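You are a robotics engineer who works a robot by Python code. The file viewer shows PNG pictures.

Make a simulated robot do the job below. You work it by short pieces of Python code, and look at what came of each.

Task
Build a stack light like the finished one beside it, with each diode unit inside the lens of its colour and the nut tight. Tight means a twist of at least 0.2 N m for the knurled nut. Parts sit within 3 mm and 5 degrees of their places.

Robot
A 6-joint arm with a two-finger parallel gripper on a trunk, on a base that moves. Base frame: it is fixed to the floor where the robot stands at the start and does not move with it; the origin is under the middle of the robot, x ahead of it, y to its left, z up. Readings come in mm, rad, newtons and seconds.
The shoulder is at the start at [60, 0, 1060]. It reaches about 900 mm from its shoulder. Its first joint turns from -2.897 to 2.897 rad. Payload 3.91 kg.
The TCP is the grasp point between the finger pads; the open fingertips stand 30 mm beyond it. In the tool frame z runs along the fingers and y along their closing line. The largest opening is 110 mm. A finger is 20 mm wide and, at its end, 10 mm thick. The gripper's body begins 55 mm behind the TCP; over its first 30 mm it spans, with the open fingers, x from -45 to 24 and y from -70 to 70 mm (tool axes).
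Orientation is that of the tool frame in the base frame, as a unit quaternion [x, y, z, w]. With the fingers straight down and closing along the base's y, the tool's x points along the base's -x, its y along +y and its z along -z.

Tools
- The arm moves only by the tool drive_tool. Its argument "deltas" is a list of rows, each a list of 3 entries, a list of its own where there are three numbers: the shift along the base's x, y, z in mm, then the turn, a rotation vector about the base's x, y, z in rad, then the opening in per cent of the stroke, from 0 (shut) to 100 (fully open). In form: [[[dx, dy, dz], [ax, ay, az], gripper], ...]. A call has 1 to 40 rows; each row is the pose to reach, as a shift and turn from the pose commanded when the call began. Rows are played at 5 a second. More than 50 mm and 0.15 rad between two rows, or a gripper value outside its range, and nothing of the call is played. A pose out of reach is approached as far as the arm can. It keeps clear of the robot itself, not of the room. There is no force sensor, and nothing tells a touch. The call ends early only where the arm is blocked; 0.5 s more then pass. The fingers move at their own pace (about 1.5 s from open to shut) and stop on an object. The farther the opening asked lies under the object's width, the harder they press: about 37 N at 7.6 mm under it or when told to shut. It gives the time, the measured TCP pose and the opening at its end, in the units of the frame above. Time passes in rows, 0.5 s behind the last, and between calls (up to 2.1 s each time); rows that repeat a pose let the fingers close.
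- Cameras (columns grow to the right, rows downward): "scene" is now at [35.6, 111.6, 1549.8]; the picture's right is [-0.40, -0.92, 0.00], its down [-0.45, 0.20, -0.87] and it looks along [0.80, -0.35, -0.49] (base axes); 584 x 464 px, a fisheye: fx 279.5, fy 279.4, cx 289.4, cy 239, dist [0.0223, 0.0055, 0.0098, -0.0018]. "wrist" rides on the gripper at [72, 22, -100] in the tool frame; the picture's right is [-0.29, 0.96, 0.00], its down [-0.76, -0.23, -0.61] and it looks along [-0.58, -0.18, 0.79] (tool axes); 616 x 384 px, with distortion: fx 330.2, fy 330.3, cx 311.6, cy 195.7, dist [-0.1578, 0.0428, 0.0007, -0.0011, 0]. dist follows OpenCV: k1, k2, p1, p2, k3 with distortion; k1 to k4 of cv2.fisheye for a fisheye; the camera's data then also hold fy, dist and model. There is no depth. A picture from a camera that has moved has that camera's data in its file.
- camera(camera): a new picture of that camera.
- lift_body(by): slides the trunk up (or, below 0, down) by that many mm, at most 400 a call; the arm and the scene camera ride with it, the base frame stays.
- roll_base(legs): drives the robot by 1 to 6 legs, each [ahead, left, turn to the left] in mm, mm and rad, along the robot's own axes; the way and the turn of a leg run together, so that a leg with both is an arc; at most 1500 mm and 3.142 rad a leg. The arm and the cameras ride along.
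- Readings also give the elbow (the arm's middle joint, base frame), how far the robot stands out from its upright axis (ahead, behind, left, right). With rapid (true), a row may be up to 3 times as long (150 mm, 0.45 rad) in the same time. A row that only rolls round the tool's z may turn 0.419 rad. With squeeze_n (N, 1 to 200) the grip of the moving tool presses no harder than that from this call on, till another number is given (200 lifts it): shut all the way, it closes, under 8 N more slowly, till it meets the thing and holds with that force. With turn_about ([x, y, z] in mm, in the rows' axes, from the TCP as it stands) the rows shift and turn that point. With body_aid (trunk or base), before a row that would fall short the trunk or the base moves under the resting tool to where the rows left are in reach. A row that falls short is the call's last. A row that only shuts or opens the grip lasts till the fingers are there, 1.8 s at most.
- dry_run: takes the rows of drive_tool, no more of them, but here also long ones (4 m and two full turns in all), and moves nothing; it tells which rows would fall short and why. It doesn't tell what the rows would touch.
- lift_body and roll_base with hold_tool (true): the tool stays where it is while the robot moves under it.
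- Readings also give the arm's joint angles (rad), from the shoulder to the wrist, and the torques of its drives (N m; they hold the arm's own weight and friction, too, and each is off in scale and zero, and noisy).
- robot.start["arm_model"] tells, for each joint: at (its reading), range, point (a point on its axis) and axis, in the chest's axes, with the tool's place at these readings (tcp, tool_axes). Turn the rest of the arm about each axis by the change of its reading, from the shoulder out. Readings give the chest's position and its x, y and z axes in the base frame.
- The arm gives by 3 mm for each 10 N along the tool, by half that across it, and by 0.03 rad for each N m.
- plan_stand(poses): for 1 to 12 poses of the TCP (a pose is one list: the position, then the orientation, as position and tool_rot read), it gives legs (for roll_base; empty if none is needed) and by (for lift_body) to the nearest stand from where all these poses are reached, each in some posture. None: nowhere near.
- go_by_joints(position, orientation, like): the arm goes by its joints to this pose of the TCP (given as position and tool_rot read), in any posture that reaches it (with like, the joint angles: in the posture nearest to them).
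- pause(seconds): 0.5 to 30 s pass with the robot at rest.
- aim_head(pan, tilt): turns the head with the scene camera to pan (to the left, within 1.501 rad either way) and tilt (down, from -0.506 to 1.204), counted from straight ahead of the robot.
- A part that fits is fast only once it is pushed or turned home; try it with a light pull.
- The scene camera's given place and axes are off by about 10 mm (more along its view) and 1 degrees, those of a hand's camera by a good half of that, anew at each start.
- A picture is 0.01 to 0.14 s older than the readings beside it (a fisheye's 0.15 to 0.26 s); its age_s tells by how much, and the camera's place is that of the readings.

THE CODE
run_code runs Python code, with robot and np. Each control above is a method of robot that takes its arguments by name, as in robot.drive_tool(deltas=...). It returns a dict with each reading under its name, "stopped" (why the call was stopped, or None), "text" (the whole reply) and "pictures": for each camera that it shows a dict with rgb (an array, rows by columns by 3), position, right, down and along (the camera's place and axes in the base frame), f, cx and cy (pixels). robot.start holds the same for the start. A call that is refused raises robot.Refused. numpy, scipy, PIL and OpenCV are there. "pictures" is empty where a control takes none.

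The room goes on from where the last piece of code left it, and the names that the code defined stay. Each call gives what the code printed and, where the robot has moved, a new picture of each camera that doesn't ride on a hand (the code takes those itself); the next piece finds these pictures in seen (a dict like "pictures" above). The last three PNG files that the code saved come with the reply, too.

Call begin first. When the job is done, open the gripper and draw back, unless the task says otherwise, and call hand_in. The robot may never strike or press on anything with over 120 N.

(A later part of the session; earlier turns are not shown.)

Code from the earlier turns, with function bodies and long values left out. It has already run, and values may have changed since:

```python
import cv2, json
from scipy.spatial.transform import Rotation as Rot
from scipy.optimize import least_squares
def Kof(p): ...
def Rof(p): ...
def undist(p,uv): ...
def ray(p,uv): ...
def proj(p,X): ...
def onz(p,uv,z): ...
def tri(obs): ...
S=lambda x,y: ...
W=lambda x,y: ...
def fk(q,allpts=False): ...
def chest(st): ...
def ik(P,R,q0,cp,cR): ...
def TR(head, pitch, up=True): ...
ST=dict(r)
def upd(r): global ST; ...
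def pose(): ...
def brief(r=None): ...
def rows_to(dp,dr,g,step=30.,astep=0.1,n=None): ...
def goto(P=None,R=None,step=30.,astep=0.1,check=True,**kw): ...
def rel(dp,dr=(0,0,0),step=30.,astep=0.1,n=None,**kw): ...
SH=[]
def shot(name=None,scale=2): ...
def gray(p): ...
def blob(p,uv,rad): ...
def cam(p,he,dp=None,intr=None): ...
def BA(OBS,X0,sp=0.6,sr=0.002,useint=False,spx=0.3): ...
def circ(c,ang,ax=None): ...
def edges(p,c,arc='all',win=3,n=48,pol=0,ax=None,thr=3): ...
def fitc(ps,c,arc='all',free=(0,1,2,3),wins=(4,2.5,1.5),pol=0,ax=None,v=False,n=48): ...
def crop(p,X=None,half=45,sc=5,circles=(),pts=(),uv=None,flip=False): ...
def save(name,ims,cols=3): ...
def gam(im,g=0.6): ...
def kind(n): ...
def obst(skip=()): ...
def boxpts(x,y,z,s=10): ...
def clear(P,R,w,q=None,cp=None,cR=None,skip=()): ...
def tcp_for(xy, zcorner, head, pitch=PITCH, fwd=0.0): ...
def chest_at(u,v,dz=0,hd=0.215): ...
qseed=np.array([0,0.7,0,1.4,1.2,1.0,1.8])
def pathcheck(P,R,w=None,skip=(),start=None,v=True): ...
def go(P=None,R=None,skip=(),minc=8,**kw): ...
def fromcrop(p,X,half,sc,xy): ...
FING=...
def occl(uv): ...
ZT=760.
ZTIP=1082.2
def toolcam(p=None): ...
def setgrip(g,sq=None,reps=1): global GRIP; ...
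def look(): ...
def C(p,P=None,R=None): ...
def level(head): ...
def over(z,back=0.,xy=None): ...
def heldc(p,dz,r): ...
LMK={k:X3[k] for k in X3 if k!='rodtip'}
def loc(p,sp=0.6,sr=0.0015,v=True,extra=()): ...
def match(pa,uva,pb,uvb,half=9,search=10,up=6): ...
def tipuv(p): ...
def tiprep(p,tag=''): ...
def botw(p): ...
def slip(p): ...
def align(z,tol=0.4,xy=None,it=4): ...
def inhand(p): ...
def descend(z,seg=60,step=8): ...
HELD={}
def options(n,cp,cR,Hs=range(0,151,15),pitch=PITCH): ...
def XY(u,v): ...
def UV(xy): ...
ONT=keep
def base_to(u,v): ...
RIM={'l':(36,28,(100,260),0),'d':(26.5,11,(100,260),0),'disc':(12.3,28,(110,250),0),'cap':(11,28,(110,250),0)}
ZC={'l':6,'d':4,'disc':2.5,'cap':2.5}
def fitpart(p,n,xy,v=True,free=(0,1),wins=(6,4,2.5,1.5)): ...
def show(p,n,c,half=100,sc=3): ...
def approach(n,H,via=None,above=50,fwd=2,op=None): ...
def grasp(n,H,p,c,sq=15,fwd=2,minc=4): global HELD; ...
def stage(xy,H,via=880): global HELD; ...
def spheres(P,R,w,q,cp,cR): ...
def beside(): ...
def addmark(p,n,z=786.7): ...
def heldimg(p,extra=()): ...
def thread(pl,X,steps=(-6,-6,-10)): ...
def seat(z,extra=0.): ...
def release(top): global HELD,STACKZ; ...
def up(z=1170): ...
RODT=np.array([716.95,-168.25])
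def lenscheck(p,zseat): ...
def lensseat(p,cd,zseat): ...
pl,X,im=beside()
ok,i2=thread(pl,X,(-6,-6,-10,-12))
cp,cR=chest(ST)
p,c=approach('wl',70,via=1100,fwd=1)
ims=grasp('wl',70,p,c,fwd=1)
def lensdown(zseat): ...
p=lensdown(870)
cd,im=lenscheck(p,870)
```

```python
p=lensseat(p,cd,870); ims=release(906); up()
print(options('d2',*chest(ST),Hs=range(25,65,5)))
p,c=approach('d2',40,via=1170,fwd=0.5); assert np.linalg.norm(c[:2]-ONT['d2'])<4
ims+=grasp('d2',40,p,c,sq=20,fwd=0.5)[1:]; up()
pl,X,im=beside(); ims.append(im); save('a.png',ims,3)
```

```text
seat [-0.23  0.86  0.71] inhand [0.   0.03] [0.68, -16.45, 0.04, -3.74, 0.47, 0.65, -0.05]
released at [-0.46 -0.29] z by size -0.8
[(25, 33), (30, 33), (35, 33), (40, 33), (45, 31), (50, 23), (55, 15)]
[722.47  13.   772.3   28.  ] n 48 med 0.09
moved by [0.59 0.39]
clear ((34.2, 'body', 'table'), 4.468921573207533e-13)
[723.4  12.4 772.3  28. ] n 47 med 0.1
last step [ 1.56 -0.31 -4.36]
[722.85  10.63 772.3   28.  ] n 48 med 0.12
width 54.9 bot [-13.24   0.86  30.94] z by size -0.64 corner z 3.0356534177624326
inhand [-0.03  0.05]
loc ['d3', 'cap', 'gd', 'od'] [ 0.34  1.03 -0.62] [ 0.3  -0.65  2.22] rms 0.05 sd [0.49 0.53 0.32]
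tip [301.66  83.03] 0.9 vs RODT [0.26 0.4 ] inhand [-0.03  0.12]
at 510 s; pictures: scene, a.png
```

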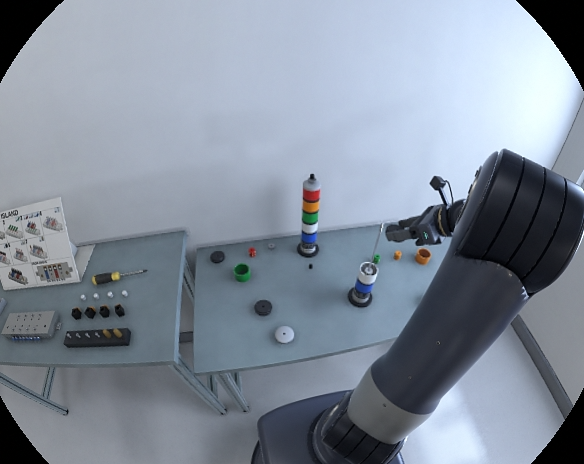

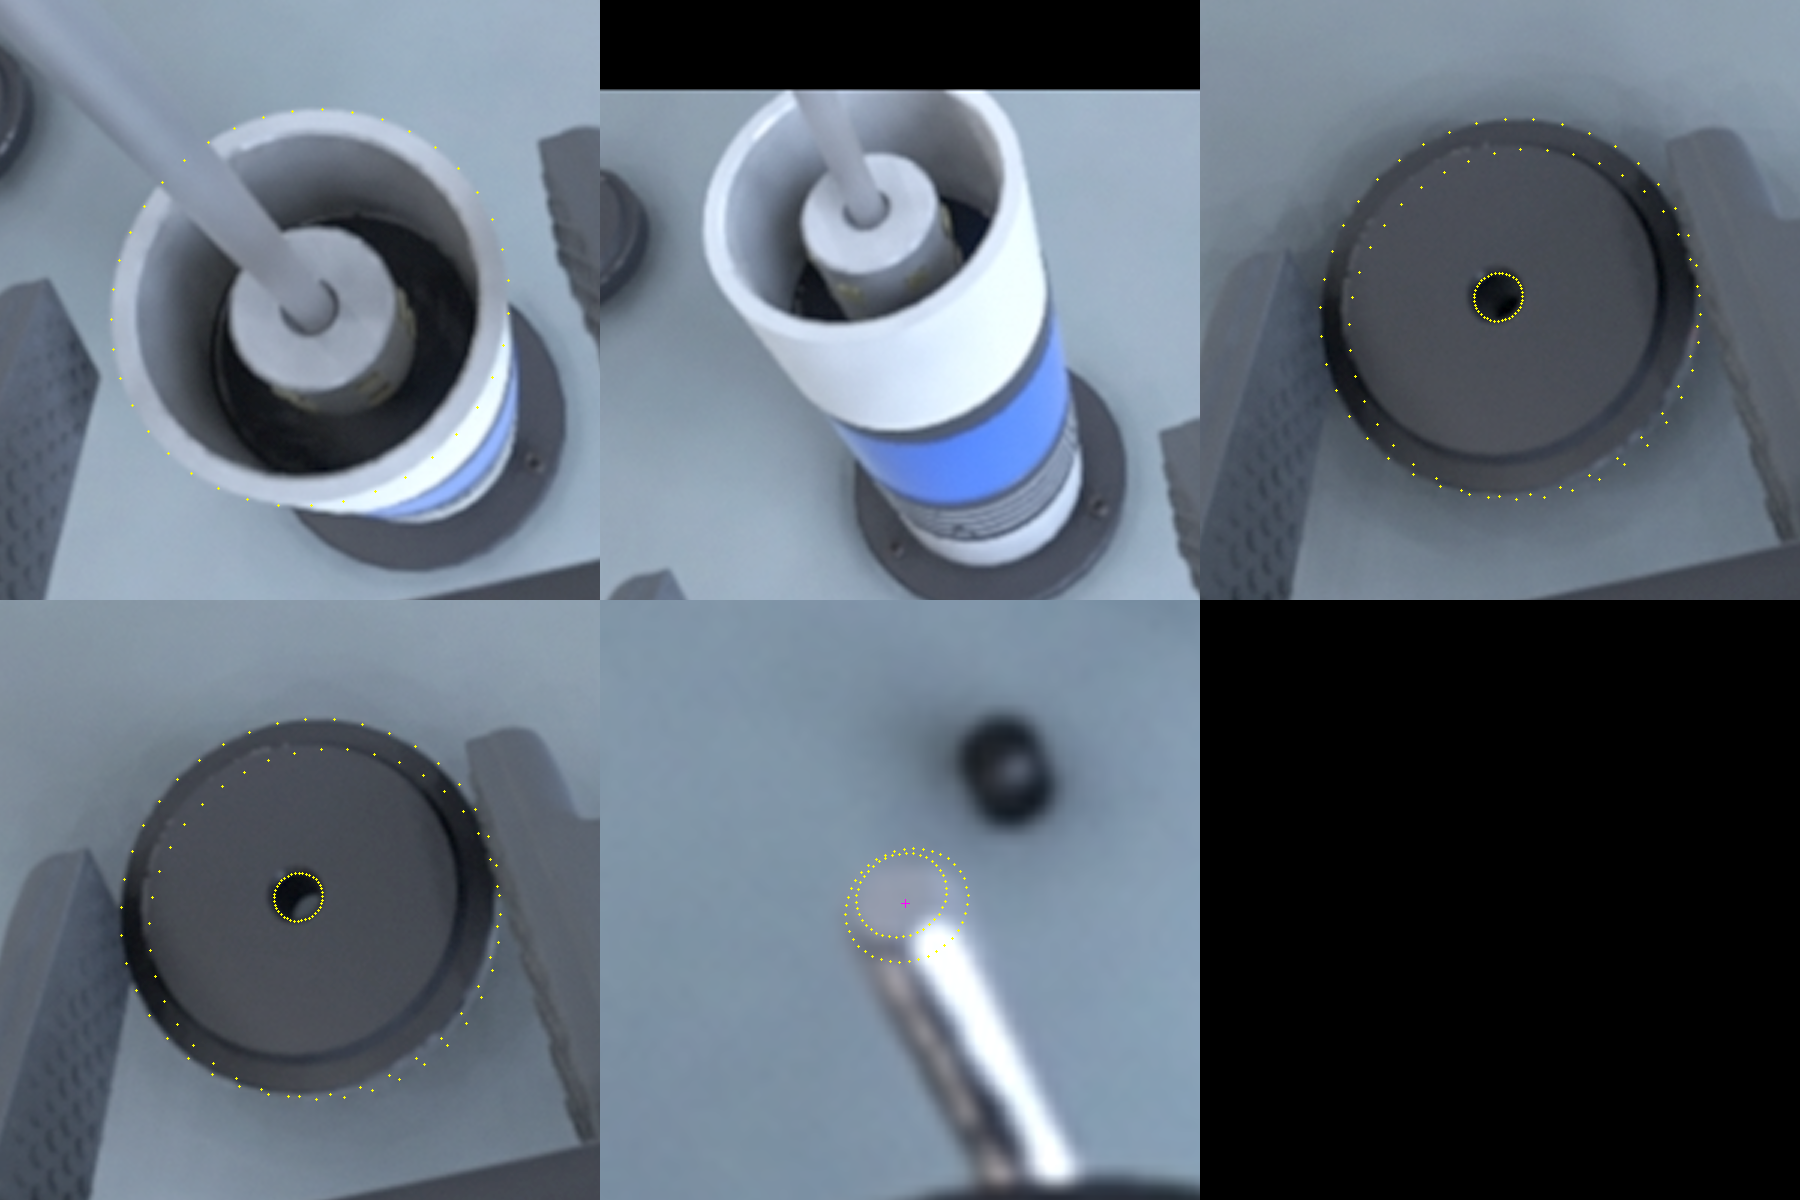

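```python
X_=np.r_[ONT['tip'],768.]; b=blob(pl,proj(pl,X_),5.); LMK['tip']=onz(pl,b,768.); print(LMK['tip'])
ok,ims=thread(pl,X,(-6,-6,-10)); ims=ims[-1:]
if ok:
    p=seat(903.5); ims+=release(918.5); up()
    print(options('gd',*chest(ST),Hs=range(0,61,10)))
    go((780,-330,1170),TR(30,42))
    p,c=approach('gd',25,via=1170); assert np.linalg.norm(c[:2]-ONT['gd'])<4
    ims+=grasp('gd',25,p,c)[2:]; up()
    pl,X,im=beside(); ims.append(im)
save('a.png',ims,3)
```

```text
[845.99  -7.56 768.  ]
tilt [-1.03  3.38  0.  ]
err over tip [-1.52  0.88] 4.884410531642061
err over tip [-0.74 -0.06] 4.252330976032454
[ 0.18 -0.42 -2.28] inhand [-0.02  0.12] [0.1, -13.16, -0.14, -6.28, 0.71, 0.19, 0.02]
[-0.47 -0.53 -7.83] inhand [-0.02  0.13] [0.07, -13.34, 0.05, -6.01, 0.73, 0.15, -0.01]
[  0.37  -0.8  -18.22] inhand [-0.01  0.12] [-0.04, -12.87, -0.03, -6.33, 0.73, 0.14, 0.06]
  bottom [   0.35   -0.85 1064.04] inhand [-0.01  0.12] tau [-0.04, -12.87, -0.03, -6.33, 0.73, 0.14, 0.06]
  bottom [   0.17   -0.38 1004.45] inhand [-0.01  0.12] tau [0.06, -14.11, 0.04, -5.1, 0.68, 0.26, 0.03]
  bottom [ -0.07   0.01 945.52] inhand [-0.01  0.14] tau [0.09, -15.15, -0.01, -5.03, 0.75, 0.26, -0.01]
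  bottom [  0.05  -0.05 910.74] inhand [-0.02  0.14] tau [-0.11, -15.8, 0.0, -4.47, 0.74, 0.33, -0.01]
seat [0.08 0.09 0.59] inhand [-0.02  0.13] [0.32, -15.66, -0.35, -4.74, 0.6, 0.62, -0.01]
released at [-0.08 -0.32] z by size -1.4
[(10, 24), (20, 36), (30, 36), (40, 29), (50, 18)]
[ 877.26 -254.28  786.5    12.  ] n 48 med 0.18
moved by [-0.15 -0.06]
clear ((34.9, 'body', 'table'), 1.0326315192266417e-12)
[ 876.76 -254.49  786.5    12.  ] n 48 med 0.22
last step [-1.34  0.38 -5.82]
[ 877.46 -254.85  786.5    12.  ] n 48 med 0.18
width 23.3 bot [-14.4    0.28  32.63] z by size 1.9 corner z 5.030643478802972
inhand [-0.01  0.07]
loc ['d3', 'cap', 'od', 'tip'] [ 0.17 -0.04 -0.94] [-0.02 -0.08 -0.13] rms 0.85 sd [0.42 0.42 0.33]
tip [295.78 107.05] 0.84 vs RODT [ 0.6  -0.36] inhand [-0.04 -0.02]
at 552 s; pictures: scene, a.png
```

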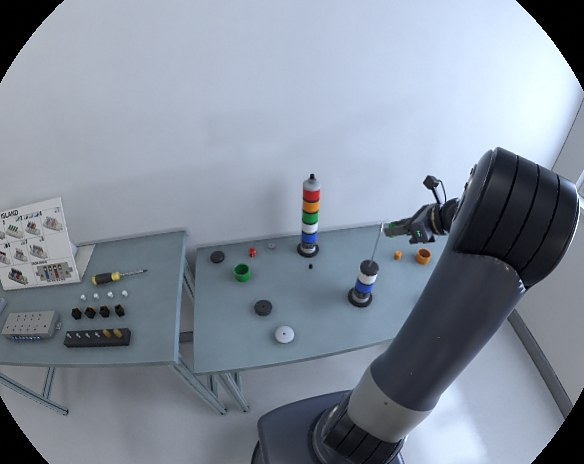

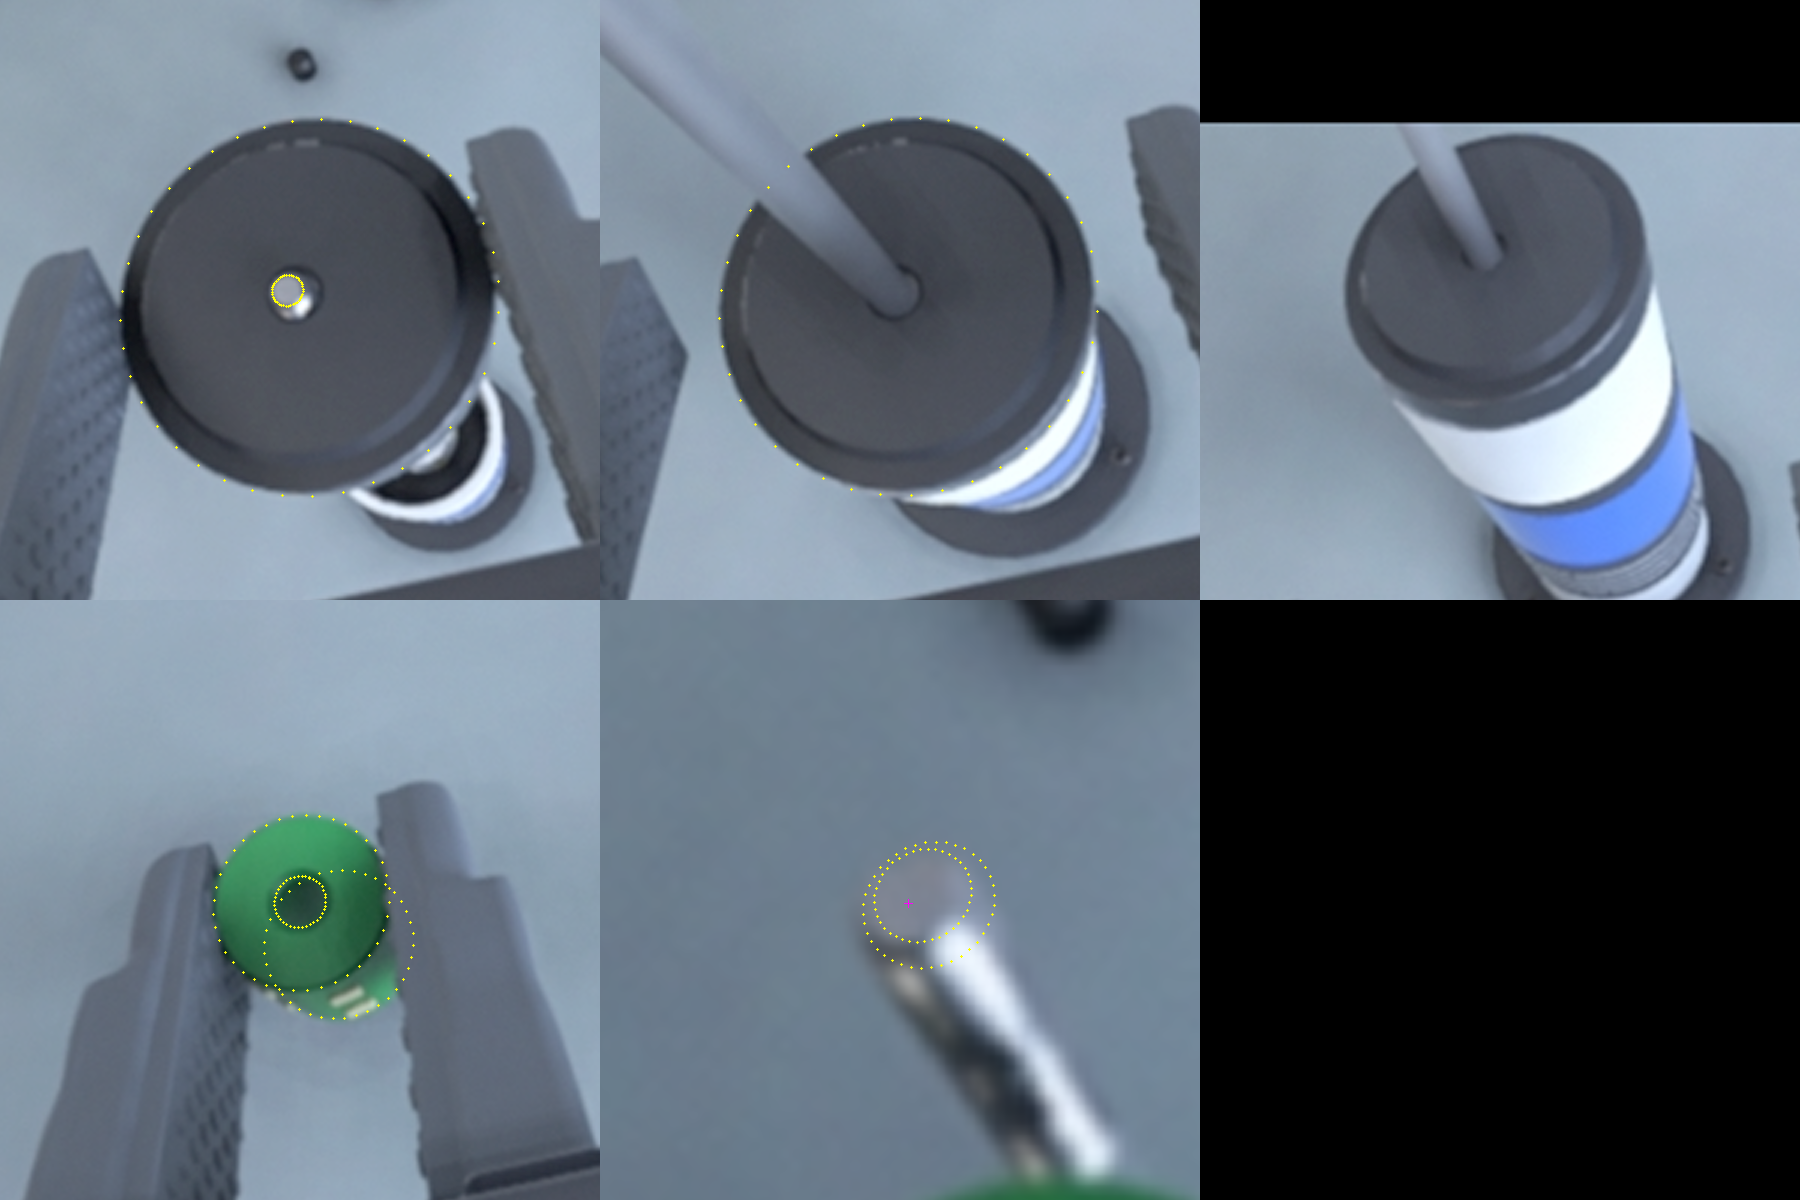

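```python
LMR={'tip':7.}
def loc(p,sp=0.6,sr=0.0015,v=True,extra=()):
    ob=[]
    hc=proj(p,p['P']+p['R']@HELD['bot']+[0,0,HELD['h']*0.6]) if HELD else np.array([1e4,1e4])
    tcm=toolcam(p); w=p['w']/2+2
    polys=[cv2.convexHull(proj(tcm,np.array([[x,s*y,z] for x in(-10,10) for y in(w,w+16) for z in(-50,30)])).astype(np.float32)) for s in(1,-1)]+[FING[2].astype(np.float32)]
    for n,X in LMK.items():
        if n not in ONT: continue
        uv=proj(p,X); dist=np.linalg.norm(X-p['position']); el=(p['position'][2]-X[2])/dist; rad=max(1.6,LMR.get(n,3.2)*330/dist); m=2.2*rad
        if (X-p['position'])@p['along']<0.5*dist or el<0.55 or not(m<uv[0]<616-m and m<uv[1]<384-m): continue
        if np.linalg.norm(uv-hc)<(78 if HELD and HELD.get('r',28)>20 else 38)+m: continue
        if any(cv2.pointPolygonTest(f,(float(uv[0]),float(uv[1])),True)>-m for f in polys): continue
        b=blob(p,uv,rad)
        if np.linalg.norm(b-uv)<3: ob.append((n,X,b))
    ob+=list(extra)
    if not ob: return p
    mk=lambda x:C(p,p['P']+x[:3],Rot.from_rotvec(x[3:]).as_matrix()@p['R'])
    sg=np.array([[0.4 if o[0] in LMR else 0.15] for o in ob])
    def f(x): return np.r_[((proj(mk(x),np.array([o[1] for o in ob]))-np.array([o[2] for o in ob]))/sg).ravel(),x[:3]/sp,x[3:]/sr]
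    o=least_squares(f,np.zeros(6),loss='soft_l1',x_scale=[1,1,1,.002,.002,.002])
    if v: print('loc',[k[0] for k in ob],o.x[:3],o.x[3:]*1e3,'rms/sigma',(np.sqrt(np.mean(o.fun[:-6]**2))).round(2))
    return mk(o.x)
pl=loc(C(SH[-1])); uv,mx=tipuv(pl); X=onz(pl,uv,ZTIP); print(X[:2]-RODT)
ok,i2=thread(pl,X,(-6,-6,-10,-12)); ims=i2[-1:]
if ok:
    p=seat(918.5); ims+=release(945); up()
    print(options('gl',*chest(ST),Hs=range(45,130,10)))
save('a.png',ims,3)
```

```text
loc ['d3', 'cap', 'od', 'tip'] [ 0.06  0.2  -0.94] [-0.54  0.02 -0.  ] rms/sigma 0.38
[ 0.43 -0.2 ]
tilt [ 1.17 -1.25  0.  ]
err over tip [-1.3  -0.87] 4.233645937983283
err over tip [-0.7  -0.51] 3.413931662825462
[-0.33  0.31 -2.23] inhand [-0.03 -0.01] [0.74, -12.68, 0.04, -6.33, 0.65, 0.22, 0.02]
[-0.32  0.11 -8.4 ] inhand [-0.01 -0.03] [0.74, -13.14, -0.09, -5.84, 0.57, 0.19, -0.06]
[ -0.48   0.77 -18.33] inhand [-0.02 -0.03] [0.84, -13.1, -0.27, -5.39, 0.4, 0.3, 0.04]
[ -0.39   0.36 -30.36] inhand [-0.01 -0.03] [0.58, -13.16, -0.11, -5.18, 0.44, 0.28, -0.02]
  bottom [  -0.44    0.38 1051.89] inhand [-0.02 -0.03] tau [0.58, -13.16, -0.11, -5.18, 0.44, 0.28, -0.02]
  bottom [ -0.2    0.67 991.22] inhand [-0.07  0.1 ] tau [0.84, -14.7, -0.19, -4.74, 0.26, 0.31, -0.01]
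  bottom [ -0.08   0.45 931.61] inhand [-0.04  0.14] tau [0.63, -16.1, -0.23, -3.79, 0.46, 0.38, 0.03]
  bottom [ -0.22   0.81 926.31] inhand [0.02 0.15] tau [0.62, -15.38, -0.25, -4.2, 0.36, 0.45, -0.03]
seat [-0.26  0.58  0.41] inhand [0.16 0.31] [0.19, -15.56, -0.23, -4.18, 0.57, 0.45, -0.06]
released at [0.03 0.42] z by size -0.8
[(45, 36), (55, 36), (65, 30), (75, 29), (85, 36), (95, 35), (105, 28)]
at 574 s; pictures: scene, a.png
```

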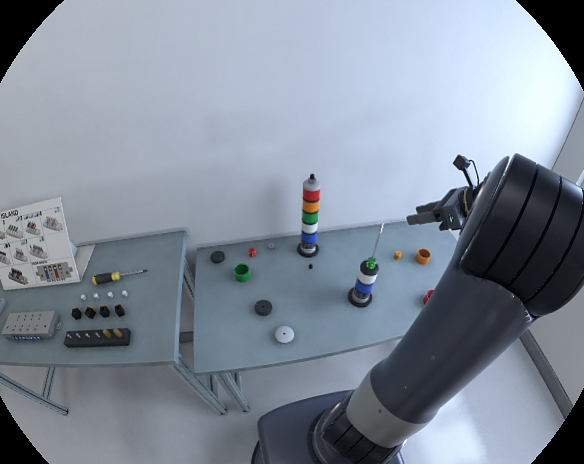

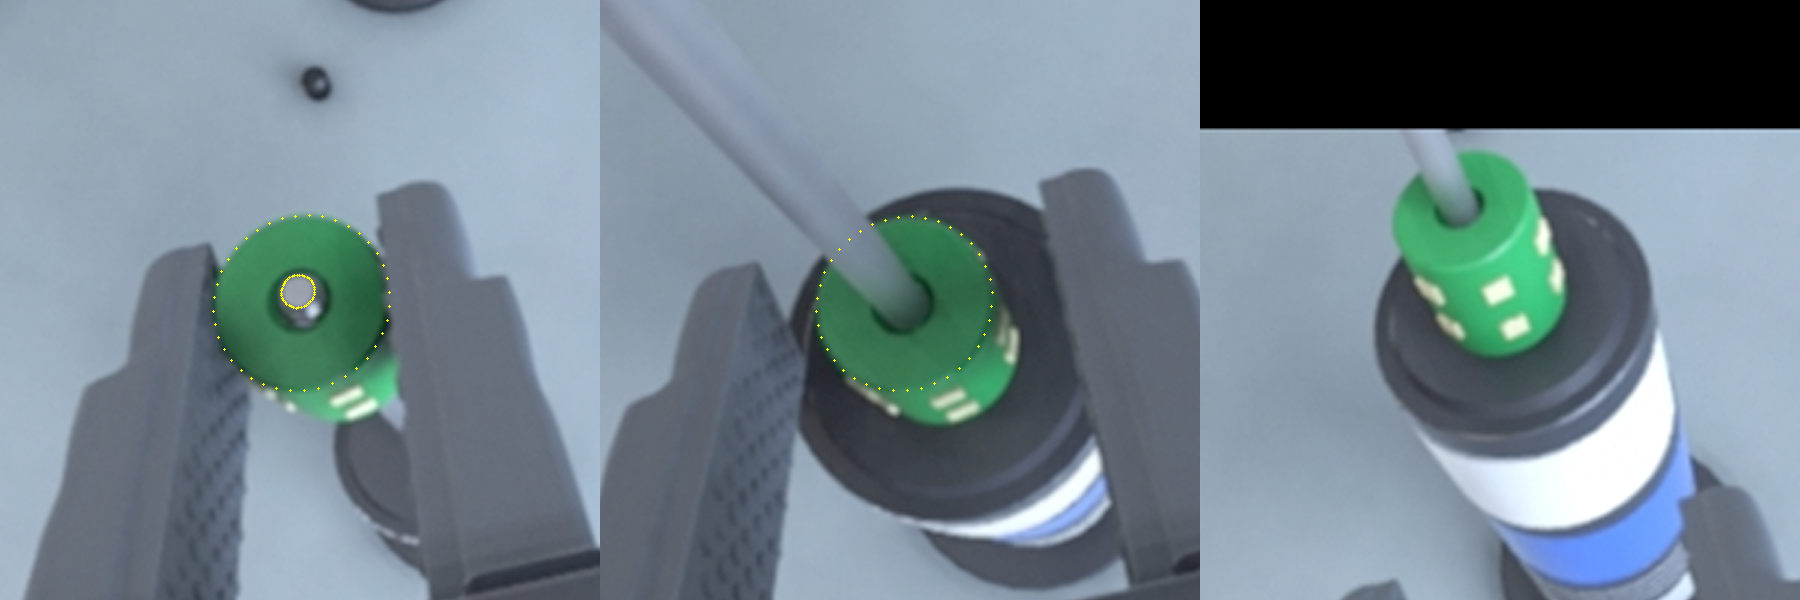

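```python
go((660,60,1170),TR(60,42))
p,c=approach('gl',60,via=1130); assert np.linalg.norm(c[:2]-ONT['gl'])<5
ims=grasp('gl',60,p,c)[1:]
up(1100); go((680,60,1180),TR(55,42))
p=lensdown(916); cd,im=lenscheck(p,916); save('a.png',ims,2); save('b.png',[im],1)
```

```text
[804.61 231.95 796.    28.  ] n 48 med 0.11
moved by [ 0.21 -0.31]
clear ((34.7, 'body', 'd3'), 3.74407346551888e-13)
[805.18 231.85 796.    28.  ] n 47 med 0.05
last step [ 0.62  0.71 -6.78]
[805.1  229.55 796.    28.  ] n 30 med 0.36
width 55.1 bot [-18.5    1.    31.36] z by size -2.35 corner z 7.209691901756969
inhand [-0.53  0.38]
over tip [-0.81  0.67 12.29] [-0.95  0.08]
  bottom [  -0.83    0.68 1094.5 ] inhand [-0.97  0.08] tau [-0.09, -13.52, -0.07, -6.43, 0.68, 0.11, 0.05]
  bottom [ -2.43   1.52 965.87] inhand [-0.95  0.12] tau [-0.01, -14.96, -0.05, -4.51, 0.62, 0.39, -0.01]
  bottom [ -0.78   0.15 924.84] inhand [-1.02  0.1 ] tau [0.65, -15.2, -0.26, -4.31, 0.46, 0.41, -0.07]
[ 716.24 -167.29  945.5    12.  ] n 41 med 0.39
lens vs diode [-0.07 -0.81] vs RODT [-0.78  0.15] height 8.839138011032901
at 603 s; pictures: scene, a.png, b.png
```

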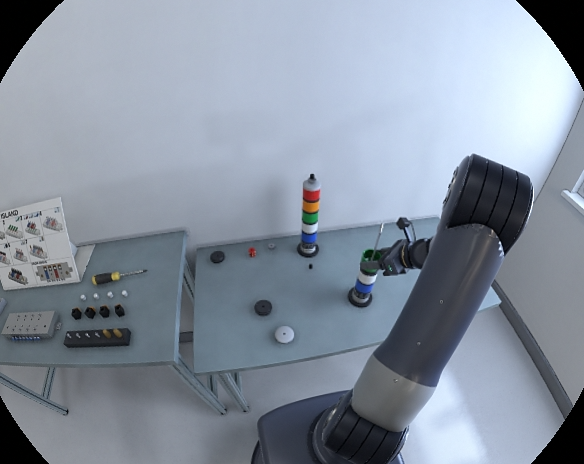

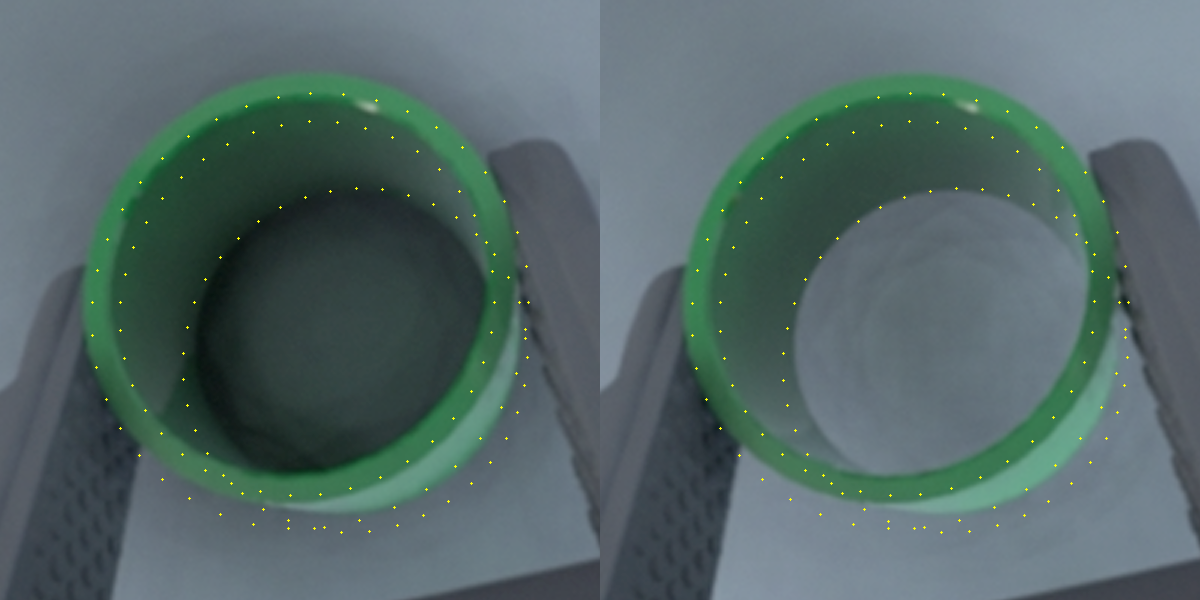

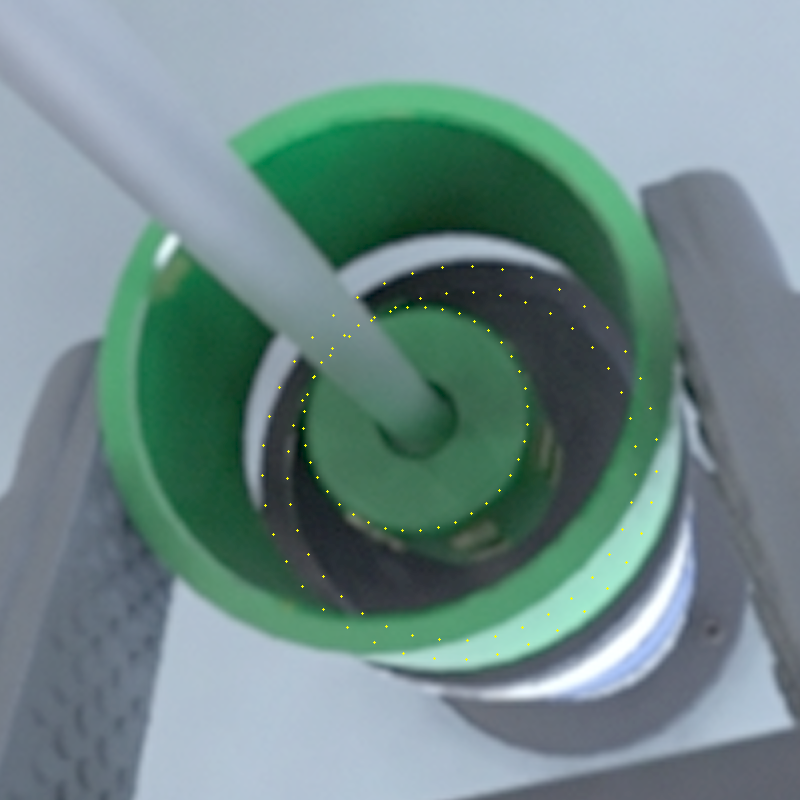

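```python
def fitpart(p,n,xy,v=True,free=(0,1),wins=(6,4,2.5,1.5)):
    dz,r,arc,pol=RIM[kind(n)]
    if tuple(free)!=(0,1): return fitc([p],[*xy,ZT+dz,r],arc,free=free,pol=pol,v=v,wins=wins)
    best=None
    for d in [(0,0),(2,0),(-2,0),(0,2),(0,-2),(3,3),(-3,-3),(3,-3),(-3,3)]:
        try: c=fitc([p],[xy[0]+d[0],xy[1]+d[1],ZT+dz,r],arc,free=free,pol=pol,wins=(3,2,1.5))
        except Exception: continue
        e=edges(p,c,(80,280),1.5,60,pol); res=((proj(p,circ(c,e[:,0]))-e[:,1:3])*e[:,3:5]).sum(1); sc=np.exp(-(res/0.4)**2).sum()
        if best is None or sc>best[0]: best=(sc,c)
    if v: print(best[1],'score',round(best[0],1),'of 60')
    return best[1]
p2=HELD['img']; c2=fitpart(p2,'gl',botw(p2)[:2]); HELD['bot']=p2['R'].T@(np.r_[c2[:2],ZT]-p2['P']); print(HELD['bot'],inhand(p))
cd,im0=lenscheck(p,916)
e=(cd[:2]+RODT)/2-botw(p)[:2]; rel(np.r_[e,0],step=2)
p=loc(look(),v=False); cd,im=lenscheck(p,916); save('b.png',[im0,im],2)
```

```text
[806.15 232.61 796.    28.  ] score 50.5 of 60
[-16.37   0.37  33.71] [-0.03  0.01]
[ 716.24 -167.29  945.5    12.  ] n 41 med 0.39
lens vs diode [1.73 1.87] vs RODT [1.02 2.84] height 8.832801698206026
[ 716.79 -167.36  945.5    12.  ] n 40 med 0.44
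lens vs diode [0.46 0.3 ] vs RODT [0.3 1.2] height 8.1626954431282
at 604 s; pictures: scene, b.png
```

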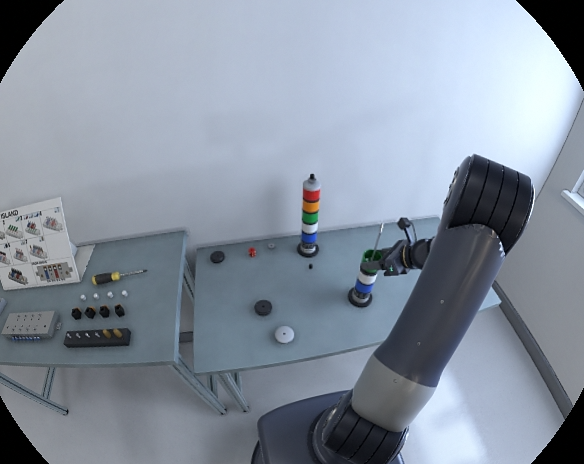

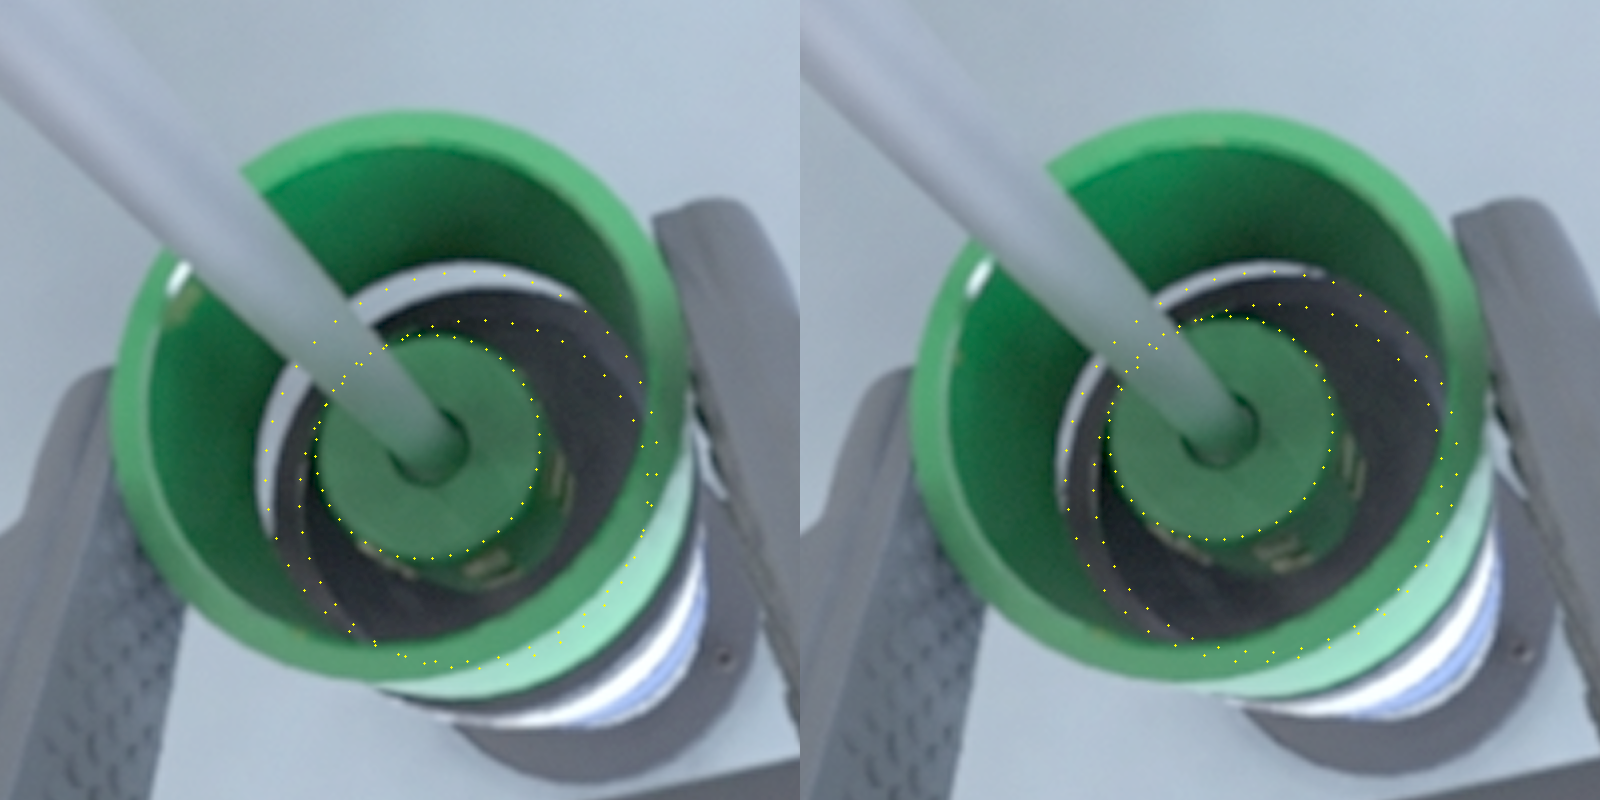

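```python
p=lensseat(p,cd,916); ims=release(952); up()
print(options('d4',*chest(ST),Hs=range(40,95,5)), options('rd',*chest(ST),Hs=range(40,95,5)))
cp,cR=chest(ST)
for H in (45,50,55,60,65):
    P,R=tcp_for(ONT['d4'],ZT+3,H,fwd=1); q,e=ik(P,R,qseed,cp,cR); q2,e2=ik(P+[0,0,200],R,qseed,cp,cR)
    print(H,q,q2[3:],round(e+e2,1),clear(P,R,74,q,cp,cR,skip=('d4','table'))[:2])
save('a.png',ims,2)
```

```text
seat [-0.36  0.15  0.46] inhand [-0.03  0.01] [0.62, -16.08, 0.08, -4.2, 0.56, 0.52, -0.03]
released at [ 0.28 -0.61] z by size -0.5
[(40, 33), (45, 26), (50, 19), (55, 13), (60, 11), (65, 13), (70, 17), (75, 20)] [(40, 31), (45, 30), (50, 28), (55, 28), (60, 28), (65, 28), (70, 15)]
45 [-0.28  1.34  0.    0.94  1.39  0.21  1.56] [1.   0.56 0.4  2.43] 0.0 [(26.6, 'body', 'rd'), (33.9, 'body', 'table')]
50 [-0.25  1.35  0.    0.92  1.33  0.3   1.55] [0.97 0.68 0.47 2.25] 0.0 [(19.0, 'body', 'rd'), (32.1, 'finger', 'wall')]
55 [-0.23  1.37  0.    0.88  1.27  0.39  1.54] [0.94 0.75 0.55 2.11] 0.0 [(13.5, 'body', 'rd'), (29.8, 'finger', 'wall')]
60 [-0.21  1.39  0.    0.84  1.21  0.47  1.53] [0.9  0.8  0.64 2.01] 0.0 [(11.6, 'body', 'rd'), (27.8, 'finger', 'wall')]
65 [-0.19  1.41  0.    0.78  1.15  0.56  1.53] [0.85 0.82 0.73 1.93] 0.0 [(13.8, 'body', 'rd'), (26.1, 'finger', 'wall')]
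at 611 s; pictures: scene, a.png
```

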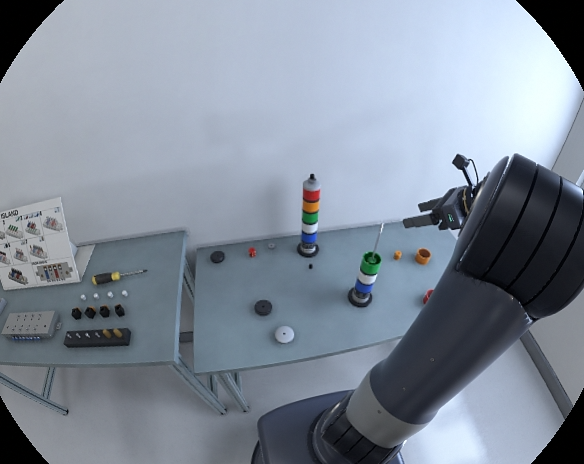

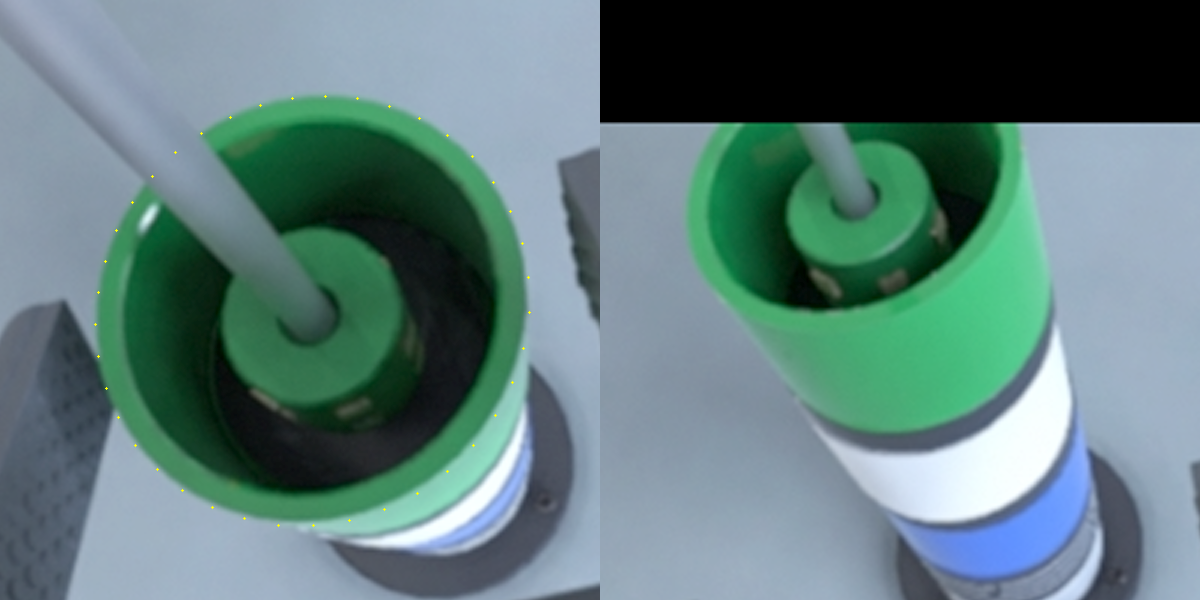

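```python
go((680,80,1170),TR(55,42))
p,c=approach('d4',52,via=1050,fwd=0.5); assert np.linalg.norm(c[:2]-ONT['d4'])<4
ims=grasp('d4',52,p,c,sq=20,fwd=0.5)[1:]; up(1000); go((680,80,1170),TR(55,42))
pl,X,im=beside(); ims.append(im); save('a.png',ims,3)
```

```text
[886.84 338.57 772.3   28.  ] score 46.7 of 60
moved by [1.13 0.18]
clear ((16.0, 'body', 'rd'), 1.0546526564659787e-11)
[887.26 338.11 772.3   28.  ] score 44.6 of 60
last step [ 0.74 -0.18 -6.82]
[886.92 337.9  772.3   28.  ] score 39.1 of 60
width 54.8 bot [-11.45   0.27  33.79] z by size 0.07 corner z 3.615743572018914
inhand [ 0.06 -0.09]
loc ['d3', 'cap', 'od', 'tip'] [-1.03 -0.19 -0.64] [-0.88  1.06  1.95] rms/sigma 0.43
tip [297.45  81.14] 0.93 vs RODT [-0.11  0.16] inhand [ 0.04 -0.1 ]
at 637 s; pictures: scene, a.png
```

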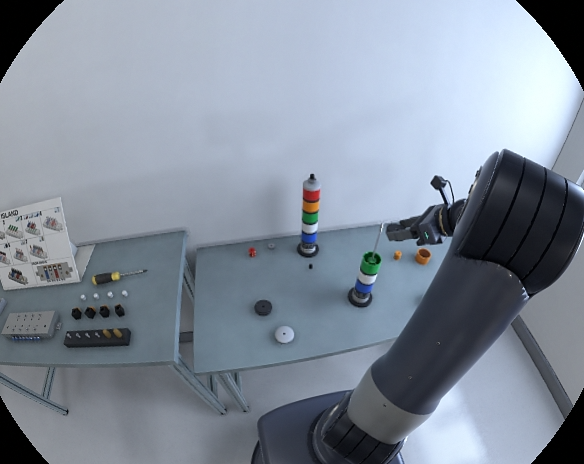

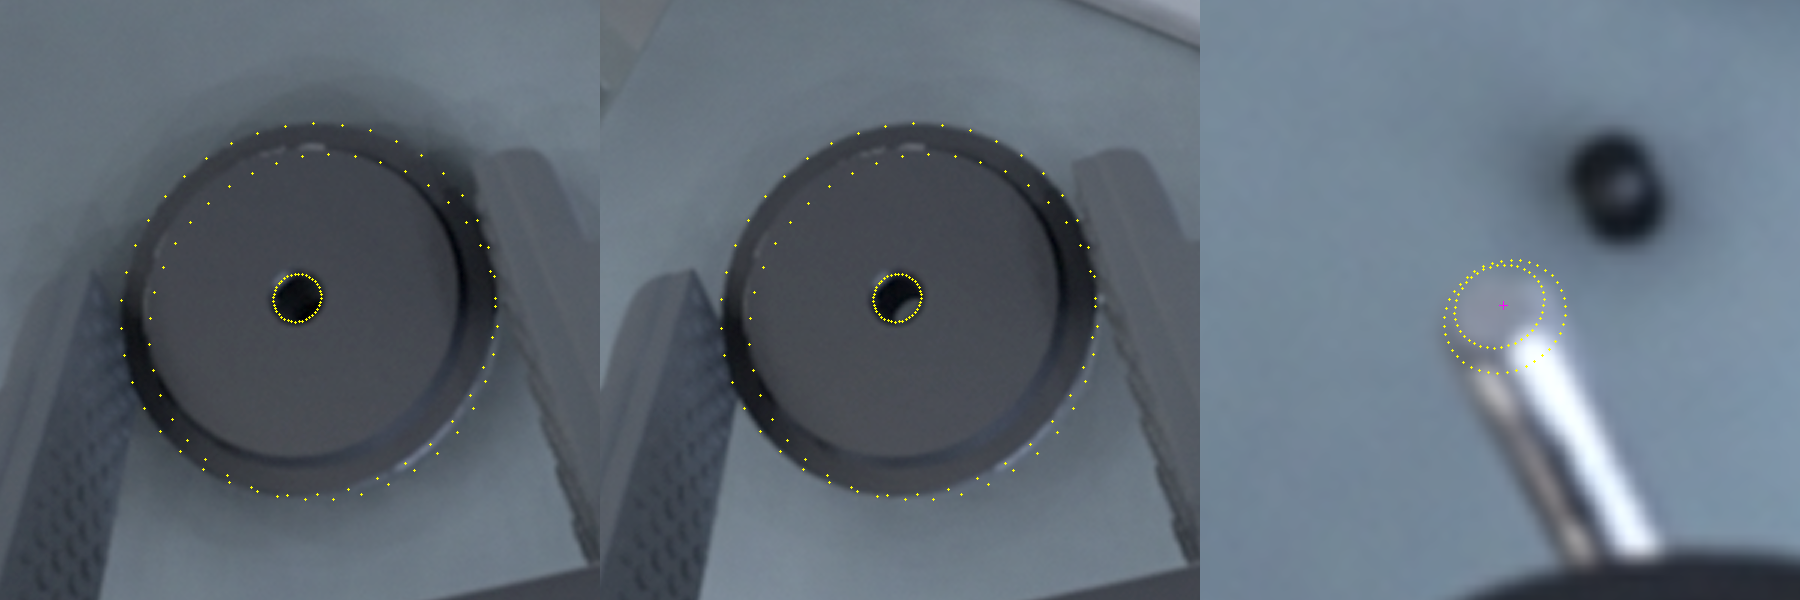

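```python
ok,ims=thread(pl,X,(-6,-6,-10)); ims=ims[-1:]
if ok:
    p=seat(949.5); ims+=release(964.5); up()
    print(options('od',*chest(ST),Hs=range(-10,41,10)))
    go((780,-340,1170),TR(20,42))
    p,c=approach('od',10,via=1150); assert np.linalg.norm(c[:2]-ONT['od'])<4
    ims+=grasp('od',10,p,c)[2:]; up(1150)
    pl,X,im=beside(); ims.append(im)
save('a.png',ims,3)
```

```text
tilt [ 1.62  1.74 -0.  ]
err over tip [ 0.09 -1.88] 4.876501181324329
err over tip [-0.61 -0.34] 5.354893544380502
[ 1.04  0.85 -1.19] inhand [ 0.04 -0.1 ] [0.18, -13.44, -0.04, -6.29, 0.8, 0.12, 0.01]
[ 0.66  0.2  -7.7 ] inhand [ 0.03 -0.1 ] [-0.31, -12.96, -0.13, -7.47, 1.08, -0.24, 0.01]
[  0.33   1.03 -16.27] inhand [ 0.04 -0.1 ] [0.15, -12.74, -0.1, -6.2, 0.83, -0.06, -0.03]
  bottom [   0.4     1.04 1065.88] inhand [ 0.04 -0.1 ] tau [0.15, -12.74, -0.1, -6.2, 0.83, -0.06, -0.03]
  bottom [   0.56    0.53 1005.01] inhand [ 0.04 -0.1 ] tau [0.14, -13.91, -0.02, -5.71, 0.64, 0.27, 0.05]
  bottom [  0.19   0.48 958.34] inhand [ 0.03 -0.1 ] tau [1.31, -14.86, -0.09, -5.66, 0.67, -0.39, -0.02]
seat [-0.16  0.5  -0.35] inhand [ 0.03 -0.09] [1.89, -14.89, -0.1, -5.54, 0.66, -0.45, -0.02]
released at [-0.09 -1.07] z by size -1.6
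[(-10, 36), (0, 36), (10, 30), (20, 16)]
[ 894.4  -344.03  786.5    12.  ] score 54.2 of 60
moved by [0.5  0.02]
clear ((28.9, 'body', 'ol'), 6.753606162572809e-13)
[ 893.57 -344.41  786.5    12.  ] score 48.1 of 60
last step [-0.99  0.38 -6.18]
[ 895.78 -344.49  786.5    12.  ] score 44.1 of 60
width 22.8 bot [-14.05   0.5   32.41] z by size -1.29 corner z 4.618232321690584
inhand [-0.07  0.04]
loc ['d3', 'cap', 'tip'] [-0.38  0.26 -0.23] [-0.11  0.75  0.96] rms/sigma 1.1
tip [305.27 107.66] 0.81 vs RODT [ 0.38 -0.11] inhand [-0.07 -0.02]
at 678 s; pictures: scene, a.png
```

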